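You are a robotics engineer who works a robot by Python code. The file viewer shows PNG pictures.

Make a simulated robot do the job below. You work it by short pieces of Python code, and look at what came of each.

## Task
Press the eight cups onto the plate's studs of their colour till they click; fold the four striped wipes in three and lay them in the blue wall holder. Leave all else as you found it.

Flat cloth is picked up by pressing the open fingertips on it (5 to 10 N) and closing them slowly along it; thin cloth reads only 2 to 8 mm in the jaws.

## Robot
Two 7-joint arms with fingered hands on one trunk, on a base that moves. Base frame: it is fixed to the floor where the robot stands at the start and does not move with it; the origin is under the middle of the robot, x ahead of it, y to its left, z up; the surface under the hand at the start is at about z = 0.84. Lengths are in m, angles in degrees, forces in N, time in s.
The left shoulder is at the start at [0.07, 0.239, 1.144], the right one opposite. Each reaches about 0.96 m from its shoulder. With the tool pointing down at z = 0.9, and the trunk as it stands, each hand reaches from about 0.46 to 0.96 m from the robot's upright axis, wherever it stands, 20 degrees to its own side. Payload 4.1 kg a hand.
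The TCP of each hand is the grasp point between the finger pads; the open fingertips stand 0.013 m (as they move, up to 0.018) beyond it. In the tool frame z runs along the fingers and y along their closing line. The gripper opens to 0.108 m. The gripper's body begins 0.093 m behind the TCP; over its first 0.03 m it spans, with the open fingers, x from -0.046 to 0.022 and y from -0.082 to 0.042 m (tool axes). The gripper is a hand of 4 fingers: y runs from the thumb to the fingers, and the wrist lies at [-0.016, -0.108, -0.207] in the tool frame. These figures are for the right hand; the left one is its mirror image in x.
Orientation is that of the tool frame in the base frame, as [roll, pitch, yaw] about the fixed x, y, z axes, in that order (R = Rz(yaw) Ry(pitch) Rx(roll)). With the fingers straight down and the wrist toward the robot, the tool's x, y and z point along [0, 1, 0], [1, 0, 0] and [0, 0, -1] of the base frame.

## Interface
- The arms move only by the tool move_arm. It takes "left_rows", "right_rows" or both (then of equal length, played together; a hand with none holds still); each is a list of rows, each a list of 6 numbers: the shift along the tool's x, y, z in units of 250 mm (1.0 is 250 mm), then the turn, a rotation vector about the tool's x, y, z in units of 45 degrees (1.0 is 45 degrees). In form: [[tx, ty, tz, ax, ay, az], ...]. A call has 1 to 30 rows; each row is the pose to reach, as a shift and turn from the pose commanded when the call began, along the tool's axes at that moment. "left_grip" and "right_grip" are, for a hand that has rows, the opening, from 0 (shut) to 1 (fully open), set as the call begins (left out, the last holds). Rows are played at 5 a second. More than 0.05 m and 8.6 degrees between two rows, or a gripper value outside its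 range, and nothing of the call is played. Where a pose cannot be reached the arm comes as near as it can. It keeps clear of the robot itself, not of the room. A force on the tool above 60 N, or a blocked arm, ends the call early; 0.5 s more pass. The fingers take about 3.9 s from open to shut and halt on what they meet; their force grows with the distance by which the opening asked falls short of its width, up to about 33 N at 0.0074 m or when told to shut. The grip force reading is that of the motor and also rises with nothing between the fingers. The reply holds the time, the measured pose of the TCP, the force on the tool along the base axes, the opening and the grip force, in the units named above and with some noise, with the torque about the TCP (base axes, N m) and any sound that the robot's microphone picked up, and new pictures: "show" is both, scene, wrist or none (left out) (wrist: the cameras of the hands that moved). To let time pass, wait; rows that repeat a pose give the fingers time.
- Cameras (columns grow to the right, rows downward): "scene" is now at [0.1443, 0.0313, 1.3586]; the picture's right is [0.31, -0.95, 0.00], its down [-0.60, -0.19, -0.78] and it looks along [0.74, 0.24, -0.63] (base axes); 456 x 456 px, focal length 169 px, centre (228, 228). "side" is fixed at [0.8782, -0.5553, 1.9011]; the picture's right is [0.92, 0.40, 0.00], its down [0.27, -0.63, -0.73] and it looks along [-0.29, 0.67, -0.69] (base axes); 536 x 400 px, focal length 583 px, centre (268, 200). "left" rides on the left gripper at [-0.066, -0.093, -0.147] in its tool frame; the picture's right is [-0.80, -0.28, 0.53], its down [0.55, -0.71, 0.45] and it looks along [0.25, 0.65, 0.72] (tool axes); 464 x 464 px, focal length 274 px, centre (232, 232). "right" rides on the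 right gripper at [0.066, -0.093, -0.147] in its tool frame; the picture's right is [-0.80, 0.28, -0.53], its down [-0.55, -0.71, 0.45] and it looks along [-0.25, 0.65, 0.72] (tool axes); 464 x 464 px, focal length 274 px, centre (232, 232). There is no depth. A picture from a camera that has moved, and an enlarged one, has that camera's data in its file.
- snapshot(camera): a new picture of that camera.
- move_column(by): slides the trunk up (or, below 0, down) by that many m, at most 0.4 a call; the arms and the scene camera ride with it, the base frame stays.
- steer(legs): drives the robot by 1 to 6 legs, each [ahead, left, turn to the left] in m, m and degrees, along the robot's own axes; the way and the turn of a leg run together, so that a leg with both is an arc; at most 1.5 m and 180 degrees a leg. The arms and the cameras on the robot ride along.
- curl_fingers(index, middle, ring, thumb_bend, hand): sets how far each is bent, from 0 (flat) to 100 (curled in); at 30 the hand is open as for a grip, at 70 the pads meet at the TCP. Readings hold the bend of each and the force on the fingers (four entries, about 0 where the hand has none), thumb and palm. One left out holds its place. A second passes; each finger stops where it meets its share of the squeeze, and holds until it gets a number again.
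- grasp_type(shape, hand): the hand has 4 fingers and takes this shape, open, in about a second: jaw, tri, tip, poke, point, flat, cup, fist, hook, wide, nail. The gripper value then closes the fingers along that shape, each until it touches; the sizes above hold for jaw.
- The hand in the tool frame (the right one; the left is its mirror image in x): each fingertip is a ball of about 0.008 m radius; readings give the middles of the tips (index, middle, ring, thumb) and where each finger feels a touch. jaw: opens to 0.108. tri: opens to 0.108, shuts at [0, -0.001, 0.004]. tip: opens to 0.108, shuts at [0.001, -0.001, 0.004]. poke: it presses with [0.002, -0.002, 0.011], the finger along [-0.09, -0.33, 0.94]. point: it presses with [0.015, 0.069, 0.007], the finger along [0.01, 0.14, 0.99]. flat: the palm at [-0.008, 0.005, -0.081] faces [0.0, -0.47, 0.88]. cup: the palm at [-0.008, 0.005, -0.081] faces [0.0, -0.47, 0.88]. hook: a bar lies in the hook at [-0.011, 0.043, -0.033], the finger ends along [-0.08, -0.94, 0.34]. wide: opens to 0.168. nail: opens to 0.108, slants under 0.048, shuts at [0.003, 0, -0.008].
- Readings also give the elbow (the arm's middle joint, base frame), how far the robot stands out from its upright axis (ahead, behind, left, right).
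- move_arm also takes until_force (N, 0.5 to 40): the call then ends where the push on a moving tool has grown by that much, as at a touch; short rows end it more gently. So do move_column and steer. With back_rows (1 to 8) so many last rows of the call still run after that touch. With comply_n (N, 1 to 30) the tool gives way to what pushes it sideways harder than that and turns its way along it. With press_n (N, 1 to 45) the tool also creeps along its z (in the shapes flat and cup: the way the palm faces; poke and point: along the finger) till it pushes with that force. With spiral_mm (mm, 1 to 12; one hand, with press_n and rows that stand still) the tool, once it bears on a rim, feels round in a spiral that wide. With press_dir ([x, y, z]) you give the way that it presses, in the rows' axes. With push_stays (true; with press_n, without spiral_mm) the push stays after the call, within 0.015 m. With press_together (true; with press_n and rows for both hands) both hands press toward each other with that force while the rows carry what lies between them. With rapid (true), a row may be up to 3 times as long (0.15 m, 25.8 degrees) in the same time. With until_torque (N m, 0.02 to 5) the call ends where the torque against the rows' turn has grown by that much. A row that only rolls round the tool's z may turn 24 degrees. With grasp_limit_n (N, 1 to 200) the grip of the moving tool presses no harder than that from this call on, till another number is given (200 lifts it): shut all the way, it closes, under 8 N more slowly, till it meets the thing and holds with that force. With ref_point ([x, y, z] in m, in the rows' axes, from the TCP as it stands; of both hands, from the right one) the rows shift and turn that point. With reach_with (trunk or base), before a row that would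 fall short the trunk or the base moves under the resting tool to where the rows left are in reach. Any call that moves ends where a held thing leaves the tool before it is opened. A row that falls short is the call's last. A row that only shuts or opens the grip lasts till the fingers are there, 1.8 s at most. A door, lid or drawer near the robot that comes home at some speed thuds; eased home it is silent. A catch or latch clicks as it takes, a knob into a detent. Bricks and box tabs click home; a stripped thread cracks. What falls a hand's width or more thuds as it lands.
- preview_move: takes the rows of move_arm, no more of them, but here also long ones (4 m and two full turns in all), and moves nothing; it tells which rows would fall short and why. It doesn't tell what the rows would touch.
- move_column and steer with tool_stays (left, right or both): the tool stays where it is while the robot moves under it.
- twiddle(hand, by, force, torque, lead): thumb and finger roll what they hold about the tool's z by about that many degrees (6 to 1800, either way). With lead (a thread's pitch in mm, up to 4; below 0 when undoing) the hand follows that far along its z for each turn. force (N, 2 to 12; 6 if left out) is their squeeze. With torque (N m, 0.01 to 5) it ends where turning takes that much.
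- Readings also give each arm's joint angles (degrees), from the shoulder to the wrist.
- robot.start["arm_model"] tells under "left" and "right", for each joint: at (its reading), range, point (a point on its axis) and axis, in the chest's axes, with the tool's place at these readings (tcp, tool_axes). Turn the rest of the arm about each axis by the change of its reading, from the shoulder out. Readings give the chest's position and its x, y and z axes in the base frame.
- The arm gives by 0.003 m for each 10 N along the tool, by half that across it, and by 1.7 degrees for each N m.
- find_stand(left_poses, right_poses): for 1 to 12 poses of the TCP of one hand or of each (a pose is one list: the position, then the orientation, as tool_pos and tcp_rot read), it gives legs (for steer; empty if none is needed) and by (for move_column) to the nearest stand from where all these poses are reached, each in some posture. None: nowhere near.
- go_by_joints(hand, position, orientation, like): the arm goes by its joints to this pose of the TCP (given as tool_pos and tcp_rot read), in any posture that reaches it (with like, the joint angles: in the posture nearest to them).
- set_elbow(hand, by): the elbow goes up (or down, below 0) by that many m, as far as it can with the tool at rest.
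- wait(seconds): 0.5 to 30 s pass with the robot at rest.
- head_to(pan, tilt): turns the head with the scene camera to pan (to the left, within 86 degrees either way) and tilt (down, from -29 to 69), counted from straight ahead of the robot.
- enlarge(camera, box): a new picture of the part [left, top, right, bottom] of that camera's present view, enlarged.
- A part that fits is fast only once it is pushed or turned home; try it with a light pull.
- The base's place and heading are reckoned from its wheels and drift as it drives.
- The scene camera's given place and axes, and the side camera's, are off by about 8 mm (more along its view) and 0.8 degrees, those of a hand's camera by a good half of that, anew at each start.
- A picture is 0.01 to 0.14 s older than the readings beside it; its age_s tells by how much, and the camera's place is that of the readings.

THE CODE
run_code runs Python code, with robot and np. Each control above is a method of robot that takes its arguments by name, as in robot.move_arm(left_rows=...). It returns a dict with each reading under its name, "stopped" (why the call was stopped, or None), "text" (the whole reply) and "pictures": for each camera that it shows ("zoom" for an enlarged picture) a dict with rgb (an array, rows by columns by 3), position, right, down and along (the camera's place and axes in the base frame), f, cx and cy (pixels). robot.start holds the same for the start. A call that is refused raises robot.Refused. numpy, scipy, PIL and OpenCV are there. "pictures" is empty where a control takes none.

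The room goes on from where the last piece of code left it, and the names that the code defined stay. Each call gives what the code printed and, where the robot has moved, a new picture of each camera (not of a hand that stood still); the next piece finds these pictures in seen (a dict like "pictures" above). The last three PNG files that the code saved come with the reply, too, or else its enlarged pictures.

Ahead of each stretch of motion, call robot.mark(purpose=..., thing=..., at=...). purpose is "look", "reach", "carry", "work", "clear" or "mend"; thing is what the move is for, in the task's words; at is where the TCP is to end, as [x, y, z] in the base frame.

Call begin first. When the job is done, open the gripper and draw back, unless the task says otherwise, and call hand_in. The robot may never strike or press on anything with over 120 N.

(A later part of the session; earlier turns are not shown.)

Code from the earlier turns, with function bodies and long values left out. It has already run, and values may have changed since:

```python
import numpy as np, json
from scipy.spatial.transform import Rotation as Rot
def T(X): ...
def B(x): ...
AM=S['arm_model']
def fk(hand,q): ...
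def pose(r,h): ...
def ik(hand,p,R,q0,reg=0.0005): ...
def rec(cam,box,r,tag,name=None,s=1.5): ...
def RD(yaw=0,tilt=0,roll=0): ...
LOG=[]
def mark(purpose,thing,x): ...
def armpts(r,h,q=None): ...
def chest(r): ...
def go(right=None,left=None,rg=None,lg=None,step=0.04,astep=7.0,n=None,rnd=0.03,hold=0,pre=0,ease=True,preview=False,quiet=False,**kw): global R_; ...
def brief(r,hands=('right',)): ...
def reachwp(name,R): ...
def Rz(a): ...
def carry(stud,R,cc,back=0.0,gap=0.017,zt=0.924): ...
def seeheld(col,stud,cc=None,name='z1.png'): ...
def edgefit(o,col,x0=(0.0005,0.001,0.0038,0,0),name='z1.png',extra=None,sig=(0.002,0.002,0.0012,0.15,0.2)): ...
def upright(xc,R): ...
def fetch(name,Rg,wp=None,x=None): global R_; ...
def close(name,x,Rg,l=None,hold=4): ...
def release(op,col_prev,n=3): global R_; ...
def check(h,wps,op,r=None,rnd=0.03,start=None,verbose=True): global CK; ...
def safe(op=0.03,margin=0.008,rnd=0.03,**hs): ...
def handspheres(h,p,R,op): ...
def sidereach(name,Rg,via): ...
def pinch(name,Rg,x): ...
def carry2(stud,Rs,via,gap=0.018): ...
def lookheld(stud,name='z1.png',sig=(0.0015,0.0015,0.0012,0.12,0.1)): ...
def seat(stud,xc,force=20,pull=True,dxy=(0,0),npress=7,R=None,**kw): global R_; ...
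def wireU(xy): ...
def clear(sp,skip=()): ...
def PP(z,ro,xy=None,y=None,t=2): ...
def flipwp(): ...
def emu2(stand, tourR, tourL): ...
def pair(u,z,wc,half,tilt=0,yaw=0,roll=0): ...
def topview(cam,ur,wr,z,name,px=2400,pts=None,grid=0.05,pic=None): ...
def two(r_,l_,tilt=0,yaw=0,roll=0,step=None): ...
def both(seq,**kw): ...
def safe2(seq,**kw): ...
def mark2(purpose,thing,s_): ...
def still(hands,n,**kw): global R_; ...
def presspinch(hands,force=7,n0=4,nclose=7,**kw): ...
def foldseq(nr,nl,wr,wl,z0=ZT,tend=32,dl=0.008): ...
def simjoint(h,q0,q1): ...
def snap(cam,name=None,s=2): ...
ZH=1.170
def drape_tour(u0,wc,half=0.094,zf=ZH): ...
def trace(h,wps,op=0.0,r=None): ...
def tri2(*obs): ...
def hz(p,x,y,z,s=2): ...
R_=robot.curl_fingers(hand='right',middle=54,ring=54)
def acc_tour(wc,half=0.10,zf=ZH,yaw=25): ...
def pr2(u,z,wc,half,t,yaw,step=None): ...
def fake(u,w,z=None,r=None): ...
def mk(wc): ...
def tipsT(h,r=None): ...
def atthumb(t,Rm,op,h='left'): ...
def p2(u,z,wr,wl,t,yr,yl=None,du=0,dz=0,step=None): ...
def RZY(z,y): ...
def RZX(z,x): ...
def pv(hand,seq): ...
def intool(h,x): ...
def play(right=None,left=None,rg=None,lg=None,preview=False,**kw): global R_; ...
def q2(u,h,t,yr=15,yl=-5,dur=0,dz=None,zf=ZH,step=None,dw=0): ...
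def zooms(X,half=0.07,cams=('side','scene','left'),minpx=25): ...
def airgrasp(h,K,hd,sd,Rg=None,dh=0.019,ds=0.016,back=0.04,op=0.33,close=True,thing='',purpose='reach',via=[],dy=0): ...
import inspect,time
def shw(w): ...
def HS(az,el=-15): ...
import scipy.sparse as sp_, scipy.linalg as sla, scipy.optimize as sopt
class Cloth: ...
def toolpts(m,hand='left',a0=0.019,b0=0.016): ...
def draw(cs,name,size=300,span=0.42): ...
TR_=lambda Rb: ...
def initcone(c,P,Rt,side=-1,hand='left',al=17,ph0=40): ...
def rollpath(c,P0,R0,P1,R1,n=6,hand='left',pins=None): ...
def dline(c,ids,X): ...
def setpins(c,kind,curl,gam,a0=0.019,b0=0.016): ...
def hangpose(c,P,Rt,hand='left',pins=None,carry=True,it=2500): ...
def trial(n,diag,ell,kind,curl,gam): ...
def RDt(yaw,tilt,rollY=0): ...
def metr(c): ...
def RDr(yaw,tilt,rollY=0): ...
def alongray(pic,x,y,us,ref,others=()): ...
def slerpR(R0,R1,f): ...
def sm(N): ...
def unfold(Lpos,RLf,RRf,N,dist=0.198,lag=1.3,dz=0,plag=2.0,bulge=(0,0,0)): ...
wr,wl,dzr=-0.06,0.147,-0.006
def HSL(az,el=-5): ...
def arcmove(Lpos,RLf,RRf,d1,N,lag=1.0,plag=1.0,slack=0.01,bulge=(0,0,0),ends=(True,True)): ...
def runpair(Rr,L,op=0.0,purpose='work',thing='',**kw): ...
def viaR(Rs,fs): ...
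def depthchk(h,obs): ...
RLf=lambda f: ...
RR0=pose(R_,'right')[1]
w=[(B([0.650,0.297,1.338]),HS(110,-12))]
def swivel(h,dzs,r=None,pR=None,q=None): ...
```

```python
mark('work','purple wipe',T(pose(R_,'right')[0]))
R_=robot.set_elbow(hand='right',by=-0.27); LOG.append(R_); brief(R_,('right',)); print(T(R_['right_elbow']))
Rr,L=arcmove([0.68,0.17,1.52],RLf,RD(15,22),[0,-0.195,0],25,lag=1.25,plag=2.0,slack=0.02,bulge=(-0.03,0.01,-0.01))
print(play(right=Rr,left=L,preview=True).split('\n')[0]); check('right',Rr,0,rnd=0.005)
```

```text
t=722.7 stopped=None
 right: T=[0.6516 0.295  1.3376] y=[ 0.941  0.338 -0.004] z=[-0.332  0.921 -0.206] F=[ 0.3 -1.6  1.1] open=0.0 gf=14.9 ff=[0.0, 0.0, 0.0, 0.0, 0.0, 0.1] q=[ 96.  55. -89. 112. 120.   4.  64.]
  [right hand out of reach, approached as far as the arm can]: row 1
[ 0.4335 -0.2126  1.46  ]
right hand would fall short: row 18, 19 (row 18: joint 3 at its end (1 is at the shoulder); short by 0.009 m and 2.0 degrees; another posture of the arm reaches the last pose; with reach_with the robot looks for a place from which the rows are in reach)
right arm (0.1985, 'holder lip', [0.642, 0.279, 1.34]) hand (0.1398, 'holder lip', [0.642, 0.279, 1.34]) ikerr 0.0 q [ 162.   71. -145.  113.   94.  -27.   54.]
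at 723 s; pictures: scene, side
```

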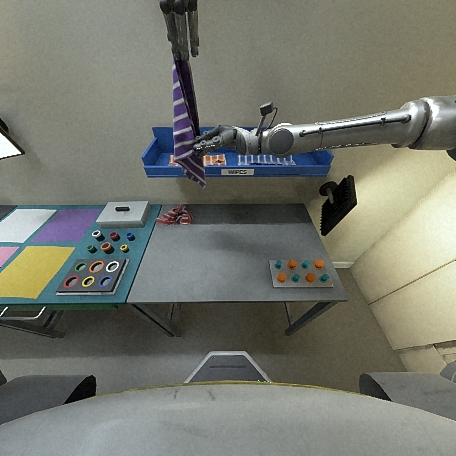

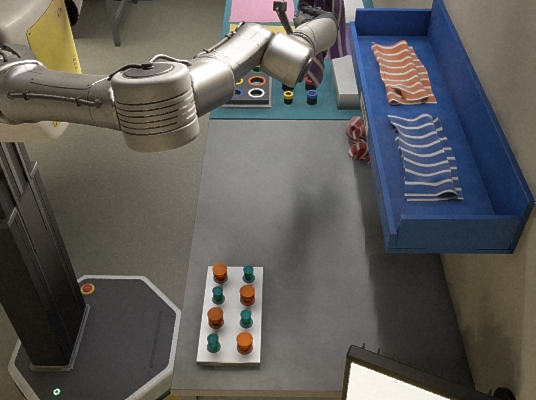

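```python
RR0=pose(R_,'right')[1]
for nm,fr in (('a',viaR([RR0,HS(112,-45),RD(15,22)],[0,0.3,1])),('b',viaR([RR0,HS(115,-60),RD(25,5),RD(15,22)],[0,0.35,0.8,1])),('c',viaR([RR0,HS(108,-50),RD(5,15),RD(15,22)],[0,0.3,0.85,1]))):
    Rr,L=arcmove([0.68,0.17,1.52],RLf,fr,[0,-0.195,0],25,lag=1.15,plag=2.0,slack=0.02,bulge=(-0.03,0.01,-0.01))
    print(nm,play(right=Rr,left=L,preview=True).split('\n')[0]); check('right',Rr,0,rnd=0.005)
```

```text
a every row is in reach
right arm (0.1939, 'holder lip', [0.646, 0.283, 1.34]) hand (0.137, 'holder lip', [0.646, 0.283, 1.34]) ikerr 0.0 q [ 142.   81. -115.  114.   86.  -44.   54.]
b every row is in reach
right arm (0.1927, 'holder lip', [0.646, 0.285, 1.339]) hand (0.1362, 'holder lip', [0.646, 0.285, 1.339]) ikerr 0.0 q [ 136.   82. -107.  114.   85.  -47.   54.]
c every row is in reach
right arm (0.196, 'holder lip', [0.646, 0.284, 1.339]) hand (0.1368, 'holder lip', [0.646, 0.284, 1.339]) ikerr 0.0 q [ 161.   72. -143.  113.   94.  -28.   54.]
at 724 s; pictures: scene, side
```

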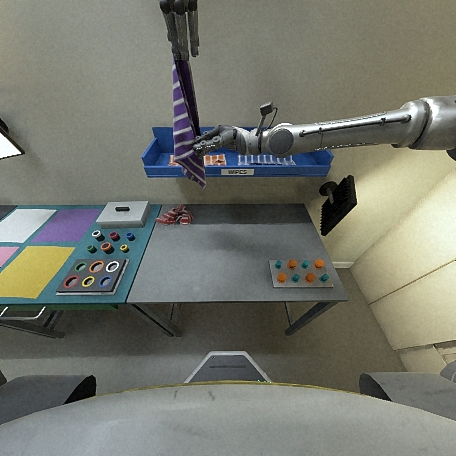

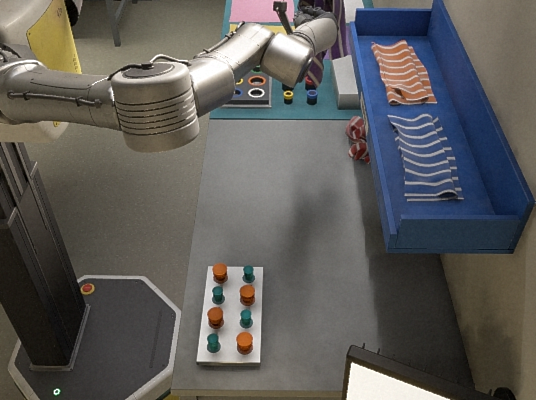

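```python
Rr,L=arcmove([0.68,0.17,1.52],RLf,viaR([RR0,HS(115,-60),RD(25,5),RD(15,22)],[0,0.35,0.8,1]),[0,-0.195,0],25,lag=1.15,plag=2.0,slack=0.02,bulge=(-0.03,0.01,-0.01))
runpair(Rr,L,thing='purple wipe')
```

```text
right arm (0.1927, 'holder lip', [0.646, 0.285, 1.339]) hand (0.1362, 'holder lip', [0.646, 0.285, 1.339]) ikerr 0.0 q [ 136.   82. -107.  114.   85.  -47.   54.]
left arm (0.2384, 'wall', [0.668, 0.303, 1.512]) hand (0.2621, 'wall', [0.668, 0.303, 1.512]) ikerr 0.0 q [ 167.   26. -145.  103.  103.  -24.   90.]
t=729.8 stopped=None
 right: T=[ 0.6787 -0.0233  1.5198] y=[0.896 0.24  0.375] z=[ 0.362  0.097 -0.927] F=[ 1.2 -1.   0.5] open=0.0 gf=14.8 ff=[0.1, 0.1, 0.0, 0.0, 0.0, 0.1] q=[ 134.   83. -104.  115.   84.  -49.   54.]
 left: T=[0.6794 0.1695 1.5199] y=[ 0.923 -0.085  0.376] z=[ 0.375 -0.031 -0.927] F=[-0.7 -0.1  1. ] open=0.0 gf=15.0 ff=[0.0, 0.0, 0.1, 0.1, 0.0, 0.1] q=[ 151.   42. -118.  105.   84.  -50.   93.]
at 730 s; pictures: scene, right, left, side
```

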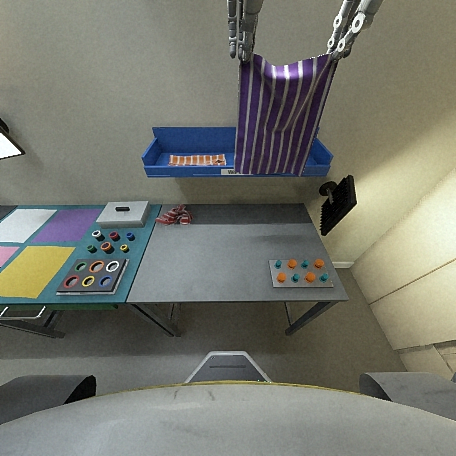

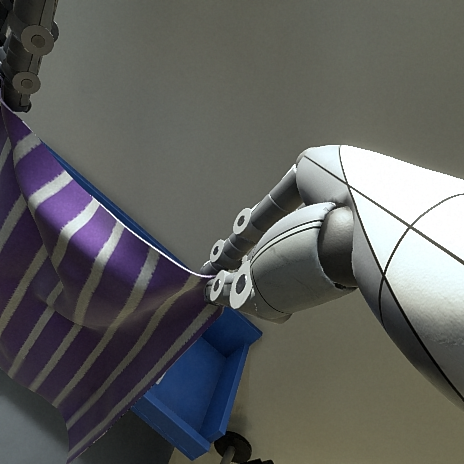

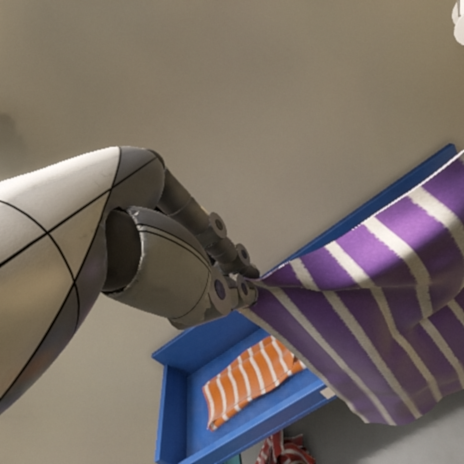

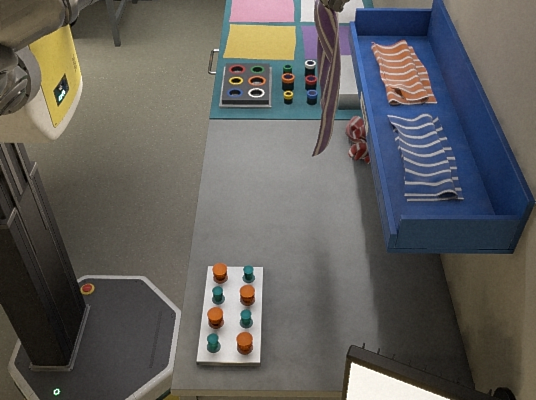

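```python
sc_=rec('scene',[215,35,365,185],R_,'s','z1.png',2)
lf_=rec('left',[224,224,464,464],R_,'s','z2.png',2)
rc_=rec('right',[0,220,240,460],R_,'s','z3.png',2)
```

```text
at 731 s; pictures: z1.png, z2.png, z3.png
```

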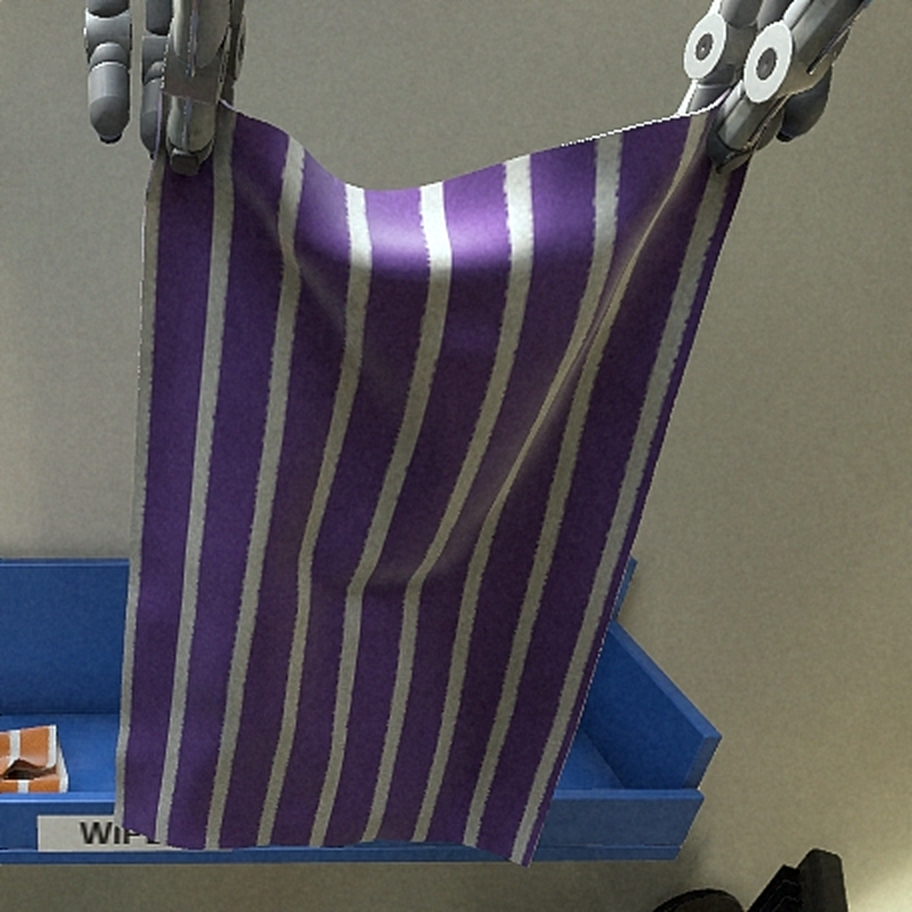

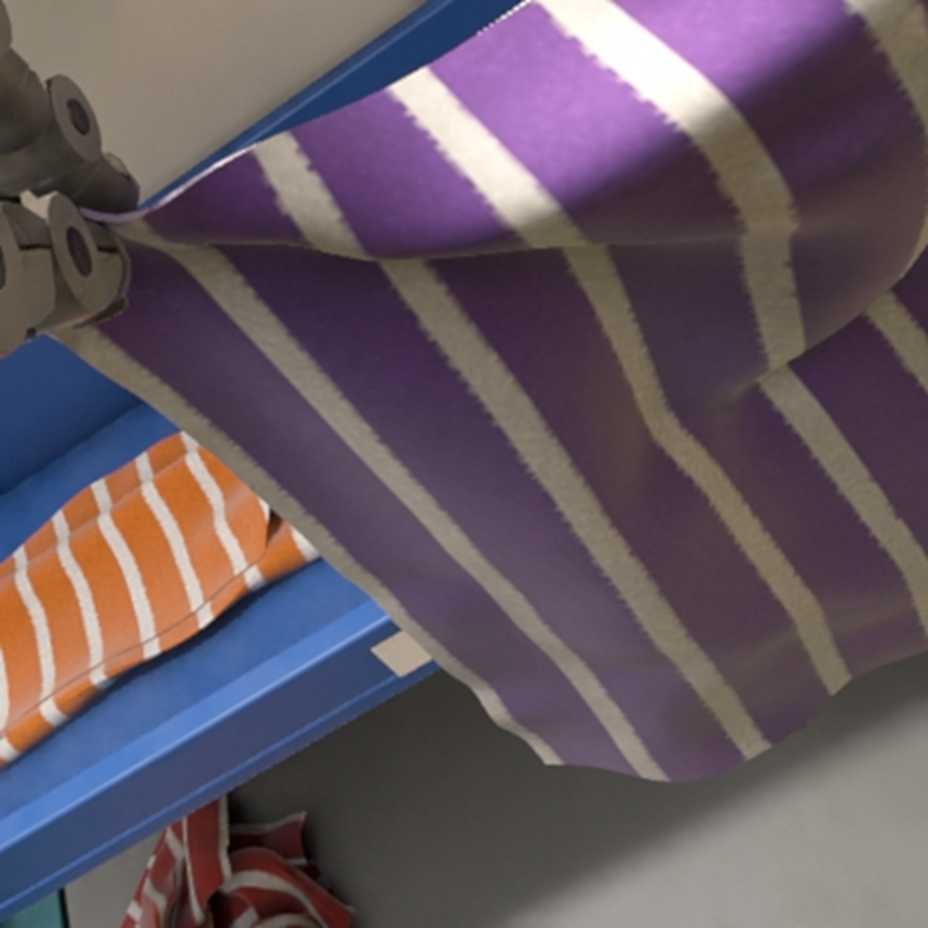

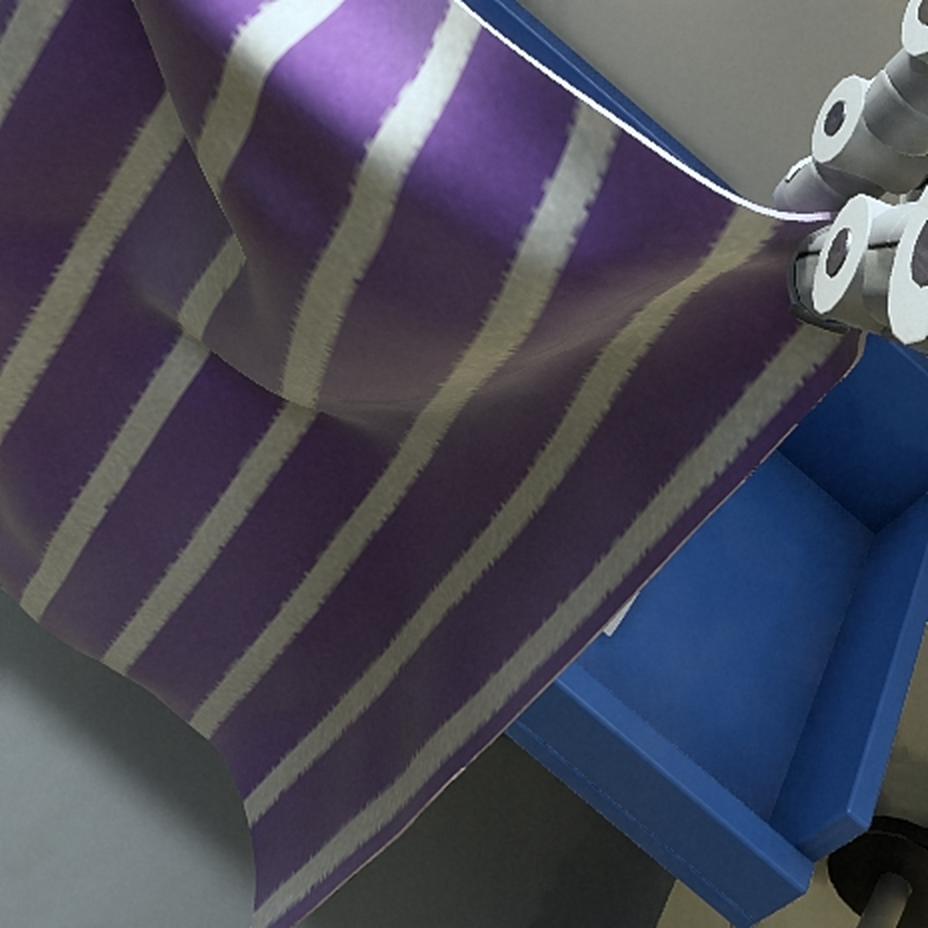

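```python
a=rec('side',[200,0,536,336],R_,'x','z1.png',2)
b=rec('scene',[0,0,456,456],R_,'x','z2.png',2)
c=rec('left',[0,0,464,464],R_,'x','z3.png',2)
print(tri2((sc_,115,823,2),(lf_,547,765,2)), tri2((sc_,212,849,2),(lf_,757,755,2)), tri2((sc_,418,841,2),(rc_,203,728,2)), tri2((sc_,470,846,2),(rc_,252,812,2)))
brief(R_,('right','left'))
print(wr,wl,dzr,ZH)
```

```text
(array([0.707, 0.186, 1.235]), [0.0008, 0.0008]) (array([0.687, 0.132, 1.23 ]), [0.0012, 0.0012]) (array([0.692, 0.013, 1.231]), [0.0003, 0.0003]) (array([ 0.684, -0.014,  1.232]), [0.0002, 0.0002])
t=729.8 stopped=None
 right: T=[ 0.6787 -0.0233  1.5198] y=[0.896 0.24  0.375] z=[ 0.362  0.097 -0.927] F=[ 1.2 -1.   0.5] open=0.0 gf=14.8 ff=[0.1, 0.1, 0.0, 0.0, 0.0, 0.1] q=[ 134.   83. -104.  115.   84.  -49.   54.]
 left: T=[0.6794 0.1695 1.5199] y=[ 0.923 -0.085  0.376] z=[ 0.375 -0.031 -0.927] F=[-0.7 -0.1  1. ] open=0.0 gf=15.0 ff=[0.0, 0.0, 0.1, 0.1, 0.0, 0.1] q=[ 151.   42. -118.  105.   84.  -50.   93.]
-0.06 0.147 -0.006 1.17
at 731 s; pictures: z1.png, z2.png, z3.png
```

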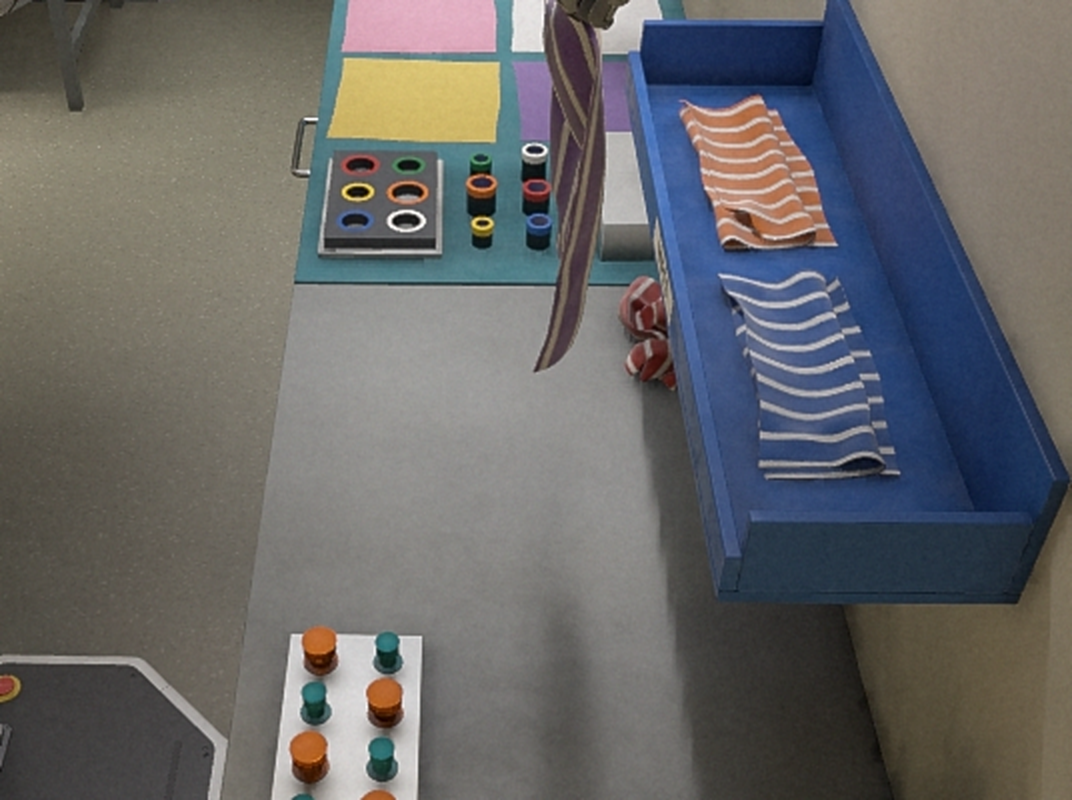

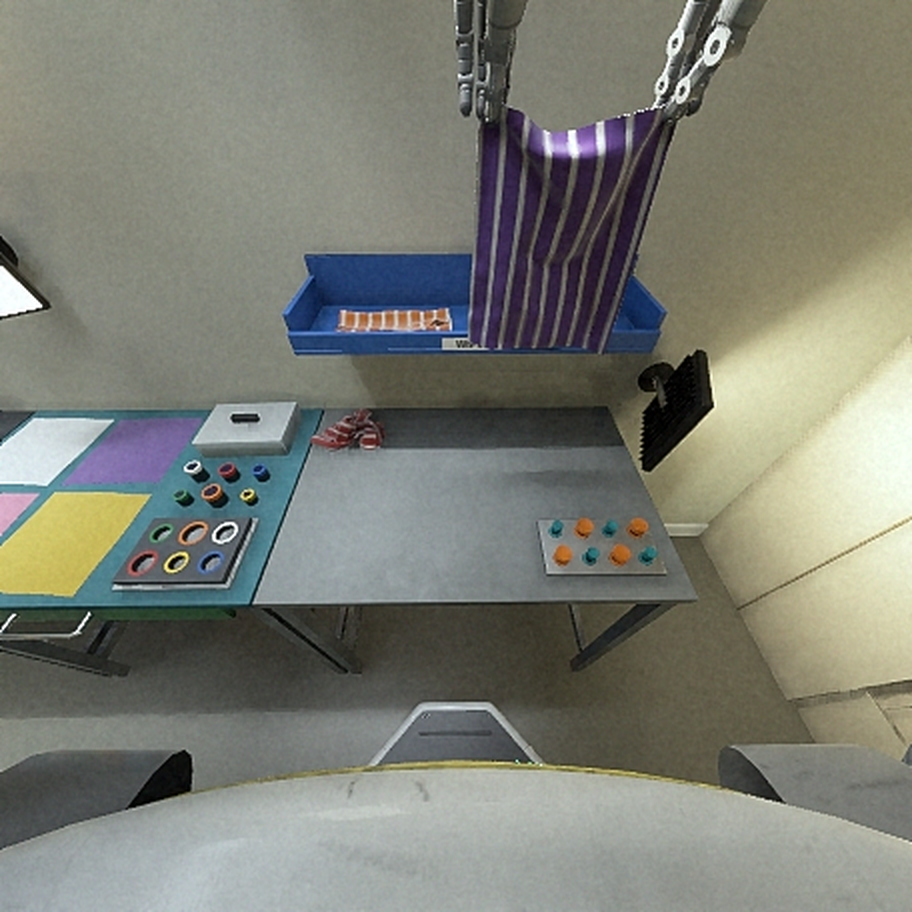

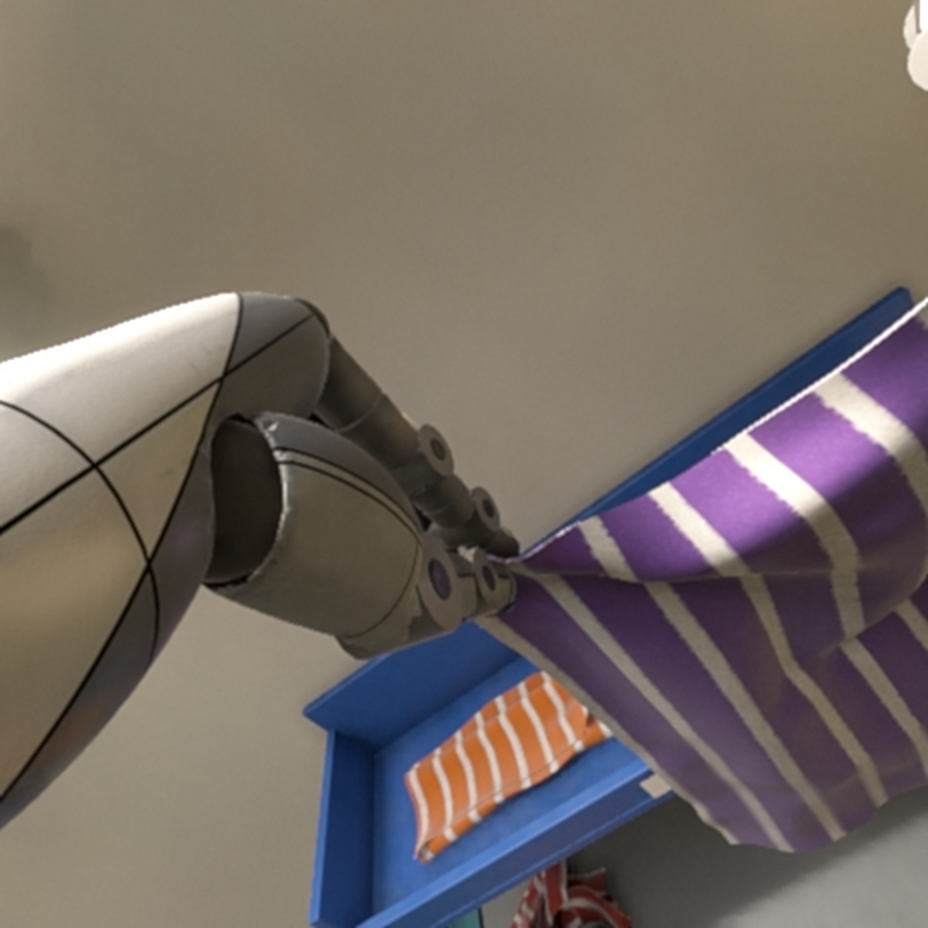

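```python
wr,wl,dzr=-0.06,0.149,-0.002
zf=ZH+0.013
s1=[q2(0.76,0.350,28,zf=zf),q2(0.88,0.343,35,zf=zf,dur=0.003),q2(0.940,0.312,36,zf=zf,dur=0.006)]
s1b=[q2(0.944,0.300,36,zf=zf,dur=0.006),q2(0.936,0.284,35,zf=zf,dur=0.005,step=0.02),q2(0.885,0.258,28,zf=zf,step=0.025),q2(0.828,0.192,20,zf=zf,step=0.025)]
s2=[q2(0.852,0.174,22,zf=zf),q2(0.946,0.083,38,5,-3,zf=zf),q2(0.922,0.076,33,7,-3,zf=zf),q2(0.892,0.056,27,9,-3,zf=zf),q2(0.863,0.030,22,10,-3,zf=zf)]
print(safe2(s1+s1b+s2,op=0,margin=0.004,rnd=0.01))
print(safe2(s1,op=0,margin=0.004))
```

```text
right arm (0.0762, 'holder lip', [0.942, -0.06, 1.271]) hand (0.0193, 'wall', [0.948, -0.06, 1.484]) ikerr 0.0 q [ 88.  64. -97.  91.  39. -30.  76.]
left arm (0.0799, 'holder lip', [0.941, 0.149, 1.269]) hand (0.0243, 'holder back', [0.941, 0.149, 1.269]) ikerr 0.0 q [ 113.   23. -124.   78.   49.  -42.  114.]
True
right arm (0.1931, 'wall', [0.946, -0.06, 1.497]) hand (0.0215, 'wall', [0.946, -0.06, 1.497]) ikerr 0.0 q [111.  55. -99.  62.  92. -23.  27.]
left arm (0.2084, 'wall', [0.94, 0.149, 1.495]) hand (0.032, 'wall', [0.94, 0.149, 1.495]) ikerr 0.0 q [ 124.   19. -122.   49.   76.  -33.   79.]
True
at 731 s; pictures: scene, side
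```

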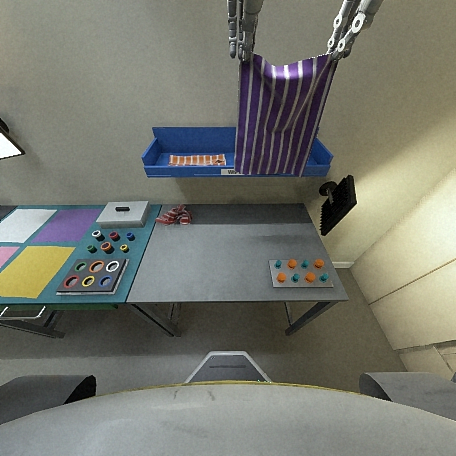

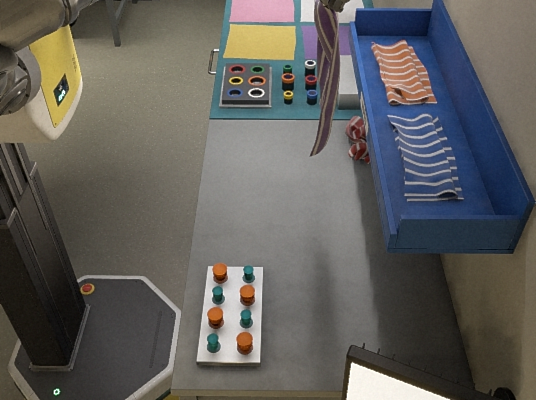

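```python
mark2('carry','purple wipe',s1[-1])
both(s1,step=0.035,rnd=0.02)
a=rec('side',[340,30,520,240],R_,'x','z1.png',2)
```

```text
t=733.9 stopped=None
 right: T=[ 0.9473 -0.0588  1.4972] y=[0.781 0.215 0.586] z=[ 0.566  0.153 -0.81 ] F=[ 0.7 -1.7  0. ] open=0.0 gf=15.6 ff=[0.1, 0.0, 0.1, 0.1, 0.0, 0.0] q=[ 112.   56. -100.   63.   92.  -23.   28.]
 left: T=[0.94   0.1504 1.4937] y=[ 0.807 -0.07   0.586] z=[ 0.584 -0.053 -0.81 ] F=[0.1 0.6 1. ] open=0.0 gf=15.1 ff=[0.0, 0.0, 0.0, 0.0, 0.0, 0.0] q=[ 125.   20. -122.   52.   74.  -34.   82.]
at 735 s; pictures: scene, right, left, side, z1.png
```

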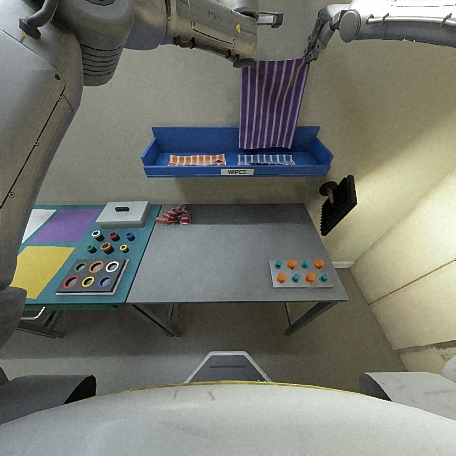

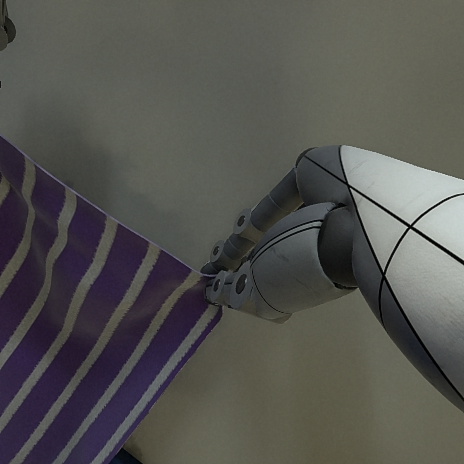

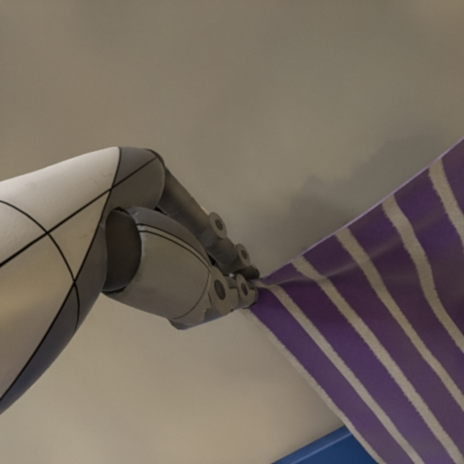

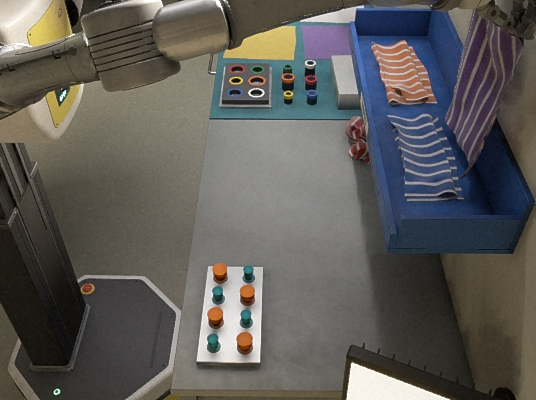

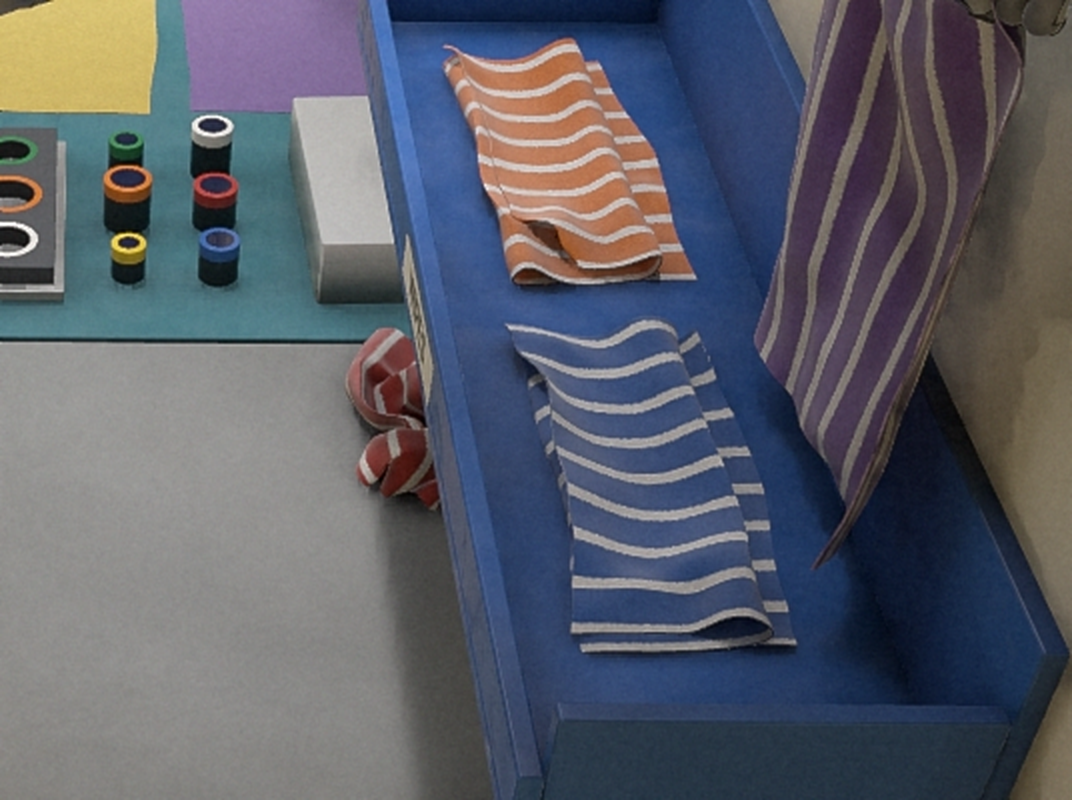

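```python
sd_=rec('side',[340,30,520,240],R_,'x','z1.png',2)
sc_=rec('scene',[215,100,325,190],R_,'x','z2.png',2)
```

```text
at 735 s; pictures: z1.png, z2.png
```

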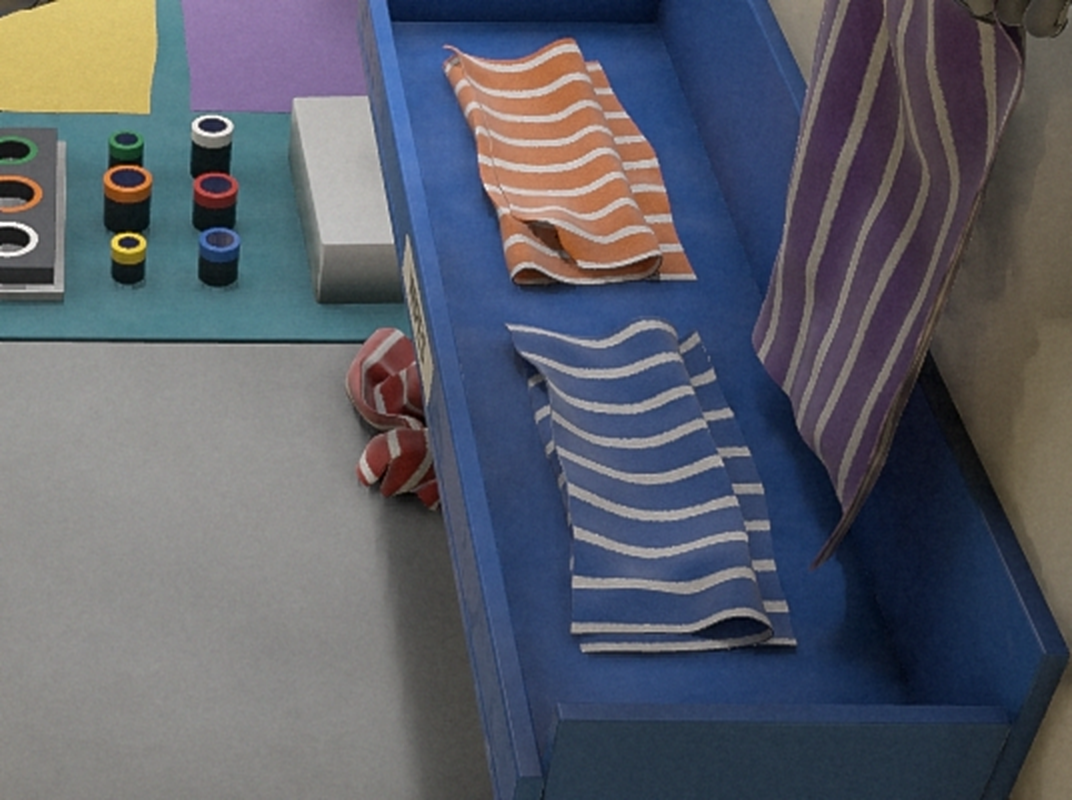

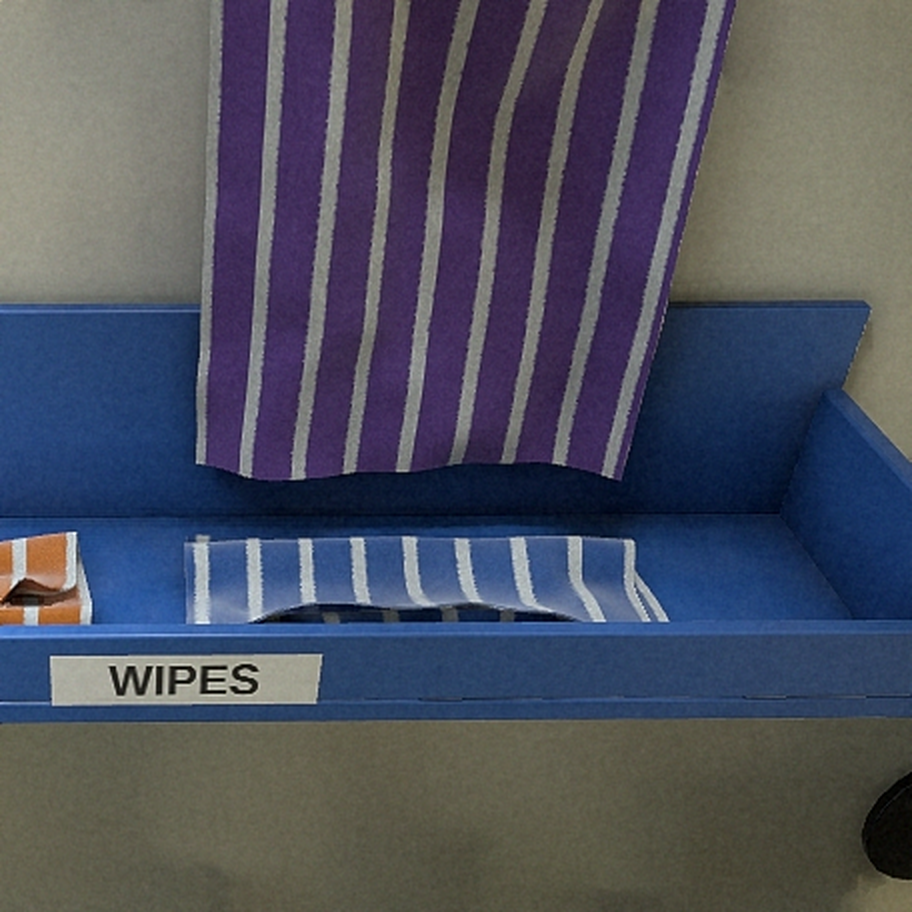

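```python
print('purple BR',tri2((sd_,814,567,2),(sc_,623,480,2)))
print('purple BL',tri2((sd_,753,340,2),(sc_,196,462,2)))
print('purple 8th',tri2((sd_,843,495,2),(sc_,558,463,2)), tri2((sd_,843,495,2),(sc_,506,463,2)))
print('blue fold R',tri2((sd_,762,617,2),(sc_,632,540,2)))
print('blue fold L',tri2((sd_,662,320,2),(sc_,186,540,2)))
for x,y in[(796,643),(697,332),(572,633),(507,324),(580,650)]: print(x,y,hz(sd_,x,y,ZH+0.003),hz(sd_,x,y,ZH+0.02))
```

```text
purple BR (array([ 0.939, -0.075,  1.214]), [0.0023, 0.0023])
purple BL (array([0.967, 0.149, 1.199]), [0.0119, 0.0119])
purple 8th (array([ 0.955, -0.039,  1.222]), [0.008, 0.008]) (array([ 0.967, -0.017,  1.211]), [0.0017, 0.0017])
blue fold R (array([ 0.919, -0.082,  1.19 ]), [0.0015, 0.0015])
blue fold L (array([0.917, 0.161, 1.19 ]), [0.0003, 0.0003])
796 643 [ 0.94  -0.079  1.173] [ 0.932 -0.098  1.19 ]
697 332 [0.942 0.174 1.173] [0.934 0.15  1.19 ]
572 633 [ 0.834 -0.074  1.173] [ 0.829 -0.092  1.19 ]
507 324 [0.837 0.18  1.173] [0.831 0.156 1.19 ]
580 650 [ 0.836 -0.086  1.173] [ 0.831 -0.104  1.19 ]
at 735 s; pictures: none, as the robot has not moved
```

```python
zf=1.185
s1b=[q2(0.934,0.274,35,zf=zf,dur=0.007,step=0.02),q2(0.888,0.250,28,zf=zf,dur=0.004,step=0.025),q2(0.834,0.187,20,zf=zf,step=0.025)]
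if safe2(s1b,op=0,margin=0.004,rnd=0.012):
    mark2('work','purple wipe',s1b[-1]); both(s1b,step=0.035,rnd=0.012)
    sd_=rec('side',[340,60,500,240],R_,'x','z1.png',2)
    sc_=rec('scene',[215,100,325,190],R_,'x','z2.png',2)
```

```text
right arm (0.1938, 'wall', [0.944, -0.059, 1.478]) hand (0.0232, 'wall', [0.944, -0.059, 1.478]) ikerr 0.0 q [ 113.   69. -108.   94.   77.  -31.   49.]
left arm (0.2105, 'wall', [0.937, 0.15, 1.475]) hand (0.0349, 'wall', [0.937, 0.15, 1.475]) ikerr 0.0 q [ 129.   28. -122.   82.   73.  -40.   94.]
t=738.1 stopped=None
 right: T=[ 0.834  -0.0589  1.3742] y=[0.906 0.238 0.349] z=[ 0.336  0.092 -0.937] F=[-0.5 -1.3  1.3] open=0.0 gf=14.4 ff=[0.0, 0.0, 0.1, 0.1, 0.0, 0.1] q=[ 114.   70. -109.   95.   75.  -30.   51.]
 left: T=[0.8328 0.1495 1.373 ] y=[ 0.937 -0.081  0.34 ] z=[ 0.339 -0.031 -0.94 ] F=[-1.8  1.1  1. ] open=0.0 gf=15.4 ff=[0.0, 0.0, 0.0, 0.0, 0.1, 0.0] q=[ 130.   28. -122.   83.   73.  -40.   95.]
at 738 s; pictures: scene, right, left, side, z1.png, z2.png
```

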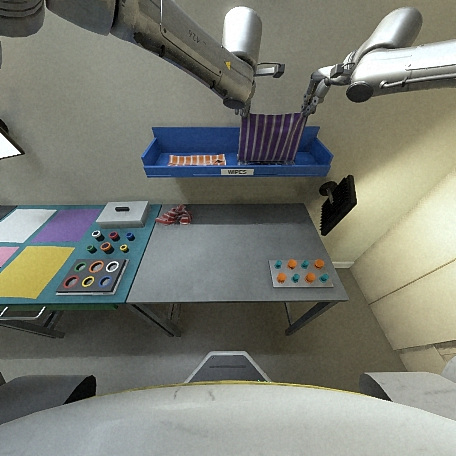

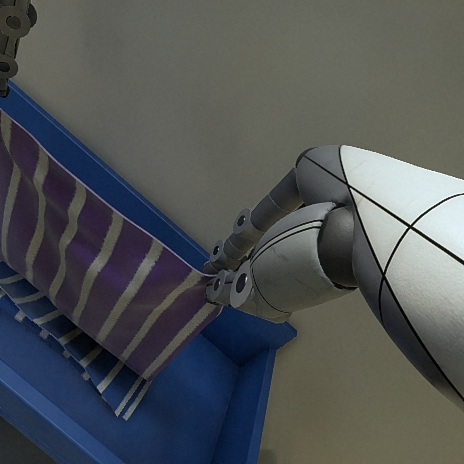

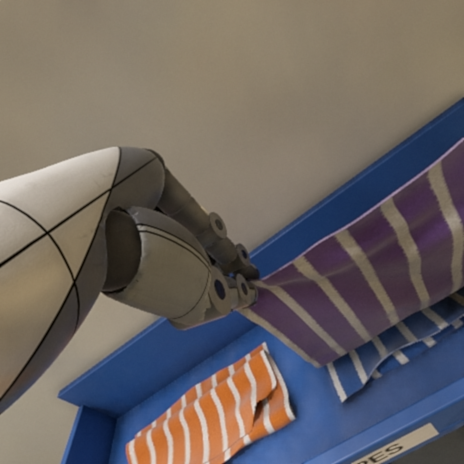

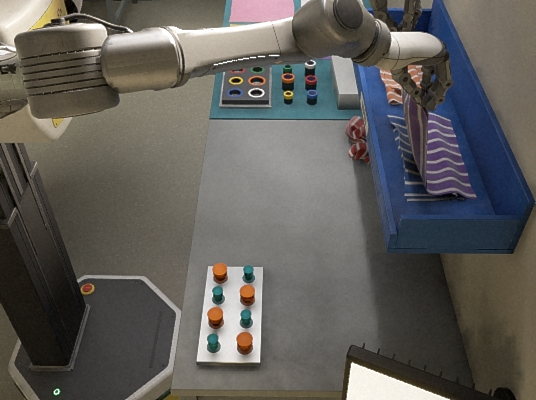

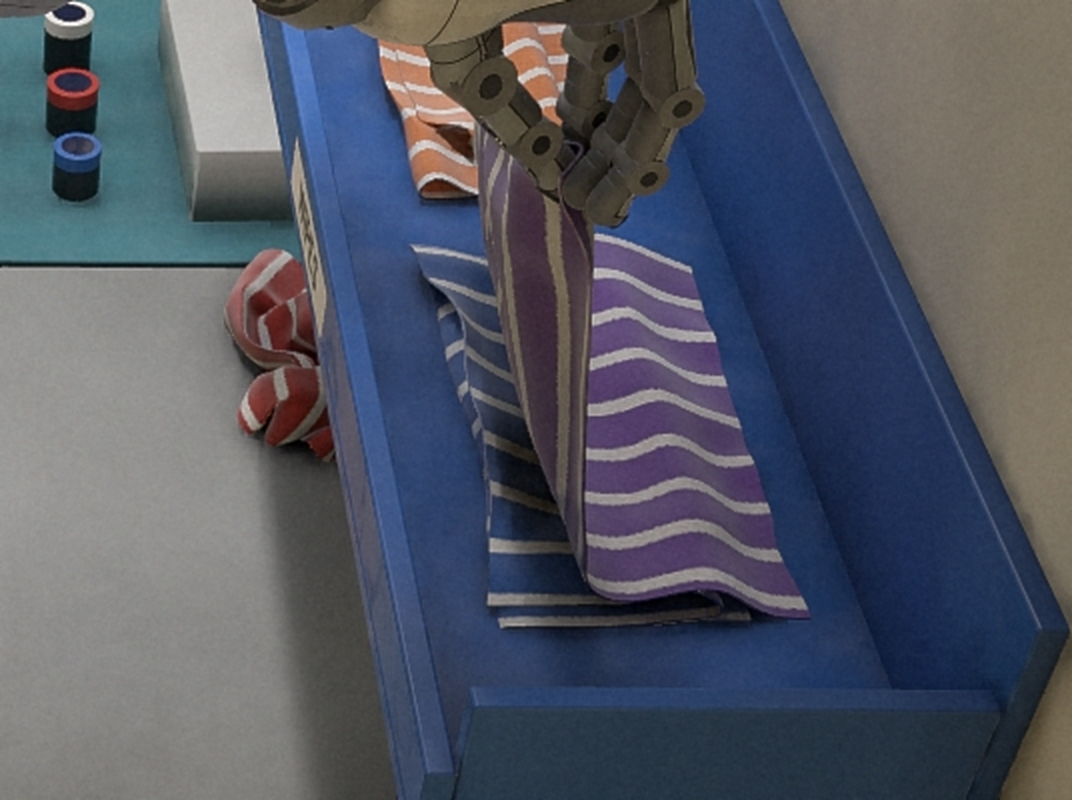

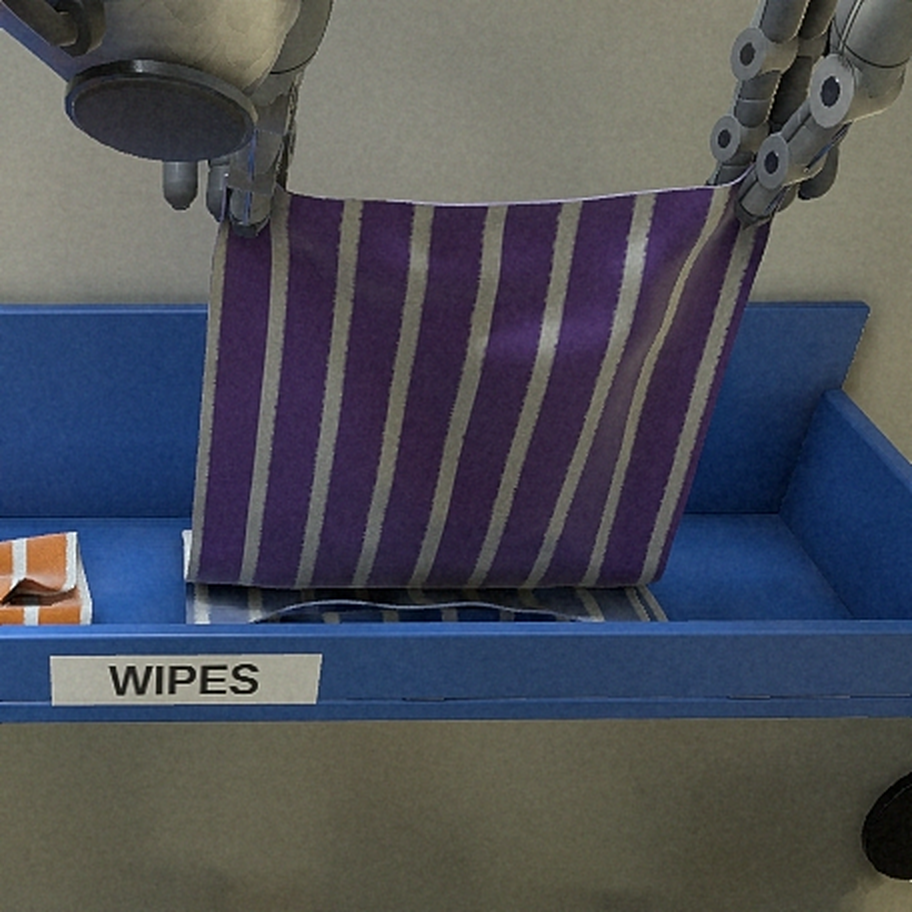

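```python
for x,y,z in[(808,617,1.172),(690,265,1.172),(598,597,1.187),(585,575,1.195),(705,590,1.192)]: print(x,y,hz(sd_,x,y,z))
print(tri2((sd_,592,592,2),(sc_,660,581,2)))
```

```text
808 617 [ 0.964 -0.078  1.172]
690 265 [0.967 0.167 1.172]
598 597 [ 0.875 -0.084  1.187]
585 575 [ 0.869 -0.079  1.195]
705 590 [ 0.916 -0.084  1.192]
(array([ 0.871, -0.085,  1.19 ]), [0.0008, 0.0008])
at 738 s; pictures: none, as the robot has not moved
```

```python
s2=[q2(0.866,0.172,22,zf=zf),q2(0.957,0.083,39,5,-3,zf=zf,step=0.025),q2(0.935,0.079,34,7,-3,zf=zf,step=0.02),q2(0.906,0.060,28,9,-3,zf=zf,step=0.02),q2(0.878,0.032,22,10,-3,zf=zf,dz=0,step=0.02)]
if safe2(s2,op=0,margin=0.004,rnd=0.008):
    mark2('work','purple wipe',s2[-1]); both(s2,step=0.03,rnd=0.008)
    sd_=rec('side',[340,60,500,240],R_,'x','z1.png',2)
    sc_=rec('scene',[215,100,325,190],R_,'x','z2.png',2)
```

```text
right arm (0.0693, 'holder lip', [0.953, -0.06, 1.274]) hand (0.0145, 'holder back', [0.953, -0.06, 1.274]) ikerr 0.0 q [ 89.  63. -98.  88.  41. -28.  75.]
left arm (0.0747, 'holder lip', [0.952, 0.149, 1.273]) hand (0.0158, 'holder back', [0.952, 0.149, 1.273]) ikerr 0.0 q [ 113.   22. -124.   75.   51.  -40.  111.]
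t=741.4 stopped=None
 right: T=[ 0.8771 -0.061   1.2166] y=[0.913 0.161 0.375] z=[ 0.369  0.065 -0.927] F=[-0.7 -2.  -0.3] open=0.0 gf=15.3 ff=[0.1, 0.0, 0.0, 0.0, 0.1, 0.0] q=[  90.   64. -101.   89.   39.  -27.   78.]
 left: T=[0.8783 0.1491 1.2166] y=[ 0.925 -0.051  0.376] z=[ 0.376 -0.019 -0.927] F=[-2.4  1.3  0.4] open=0.0 gf=14.7 ff=[0.0, 0.0, 0.0, 0.0, 0.1, 0.0] q=[ 112.   23. -121.   76.   49.  -43.  110.]
at 741 s; pictures: scene, right, left, side, z1.png, z2.png
```

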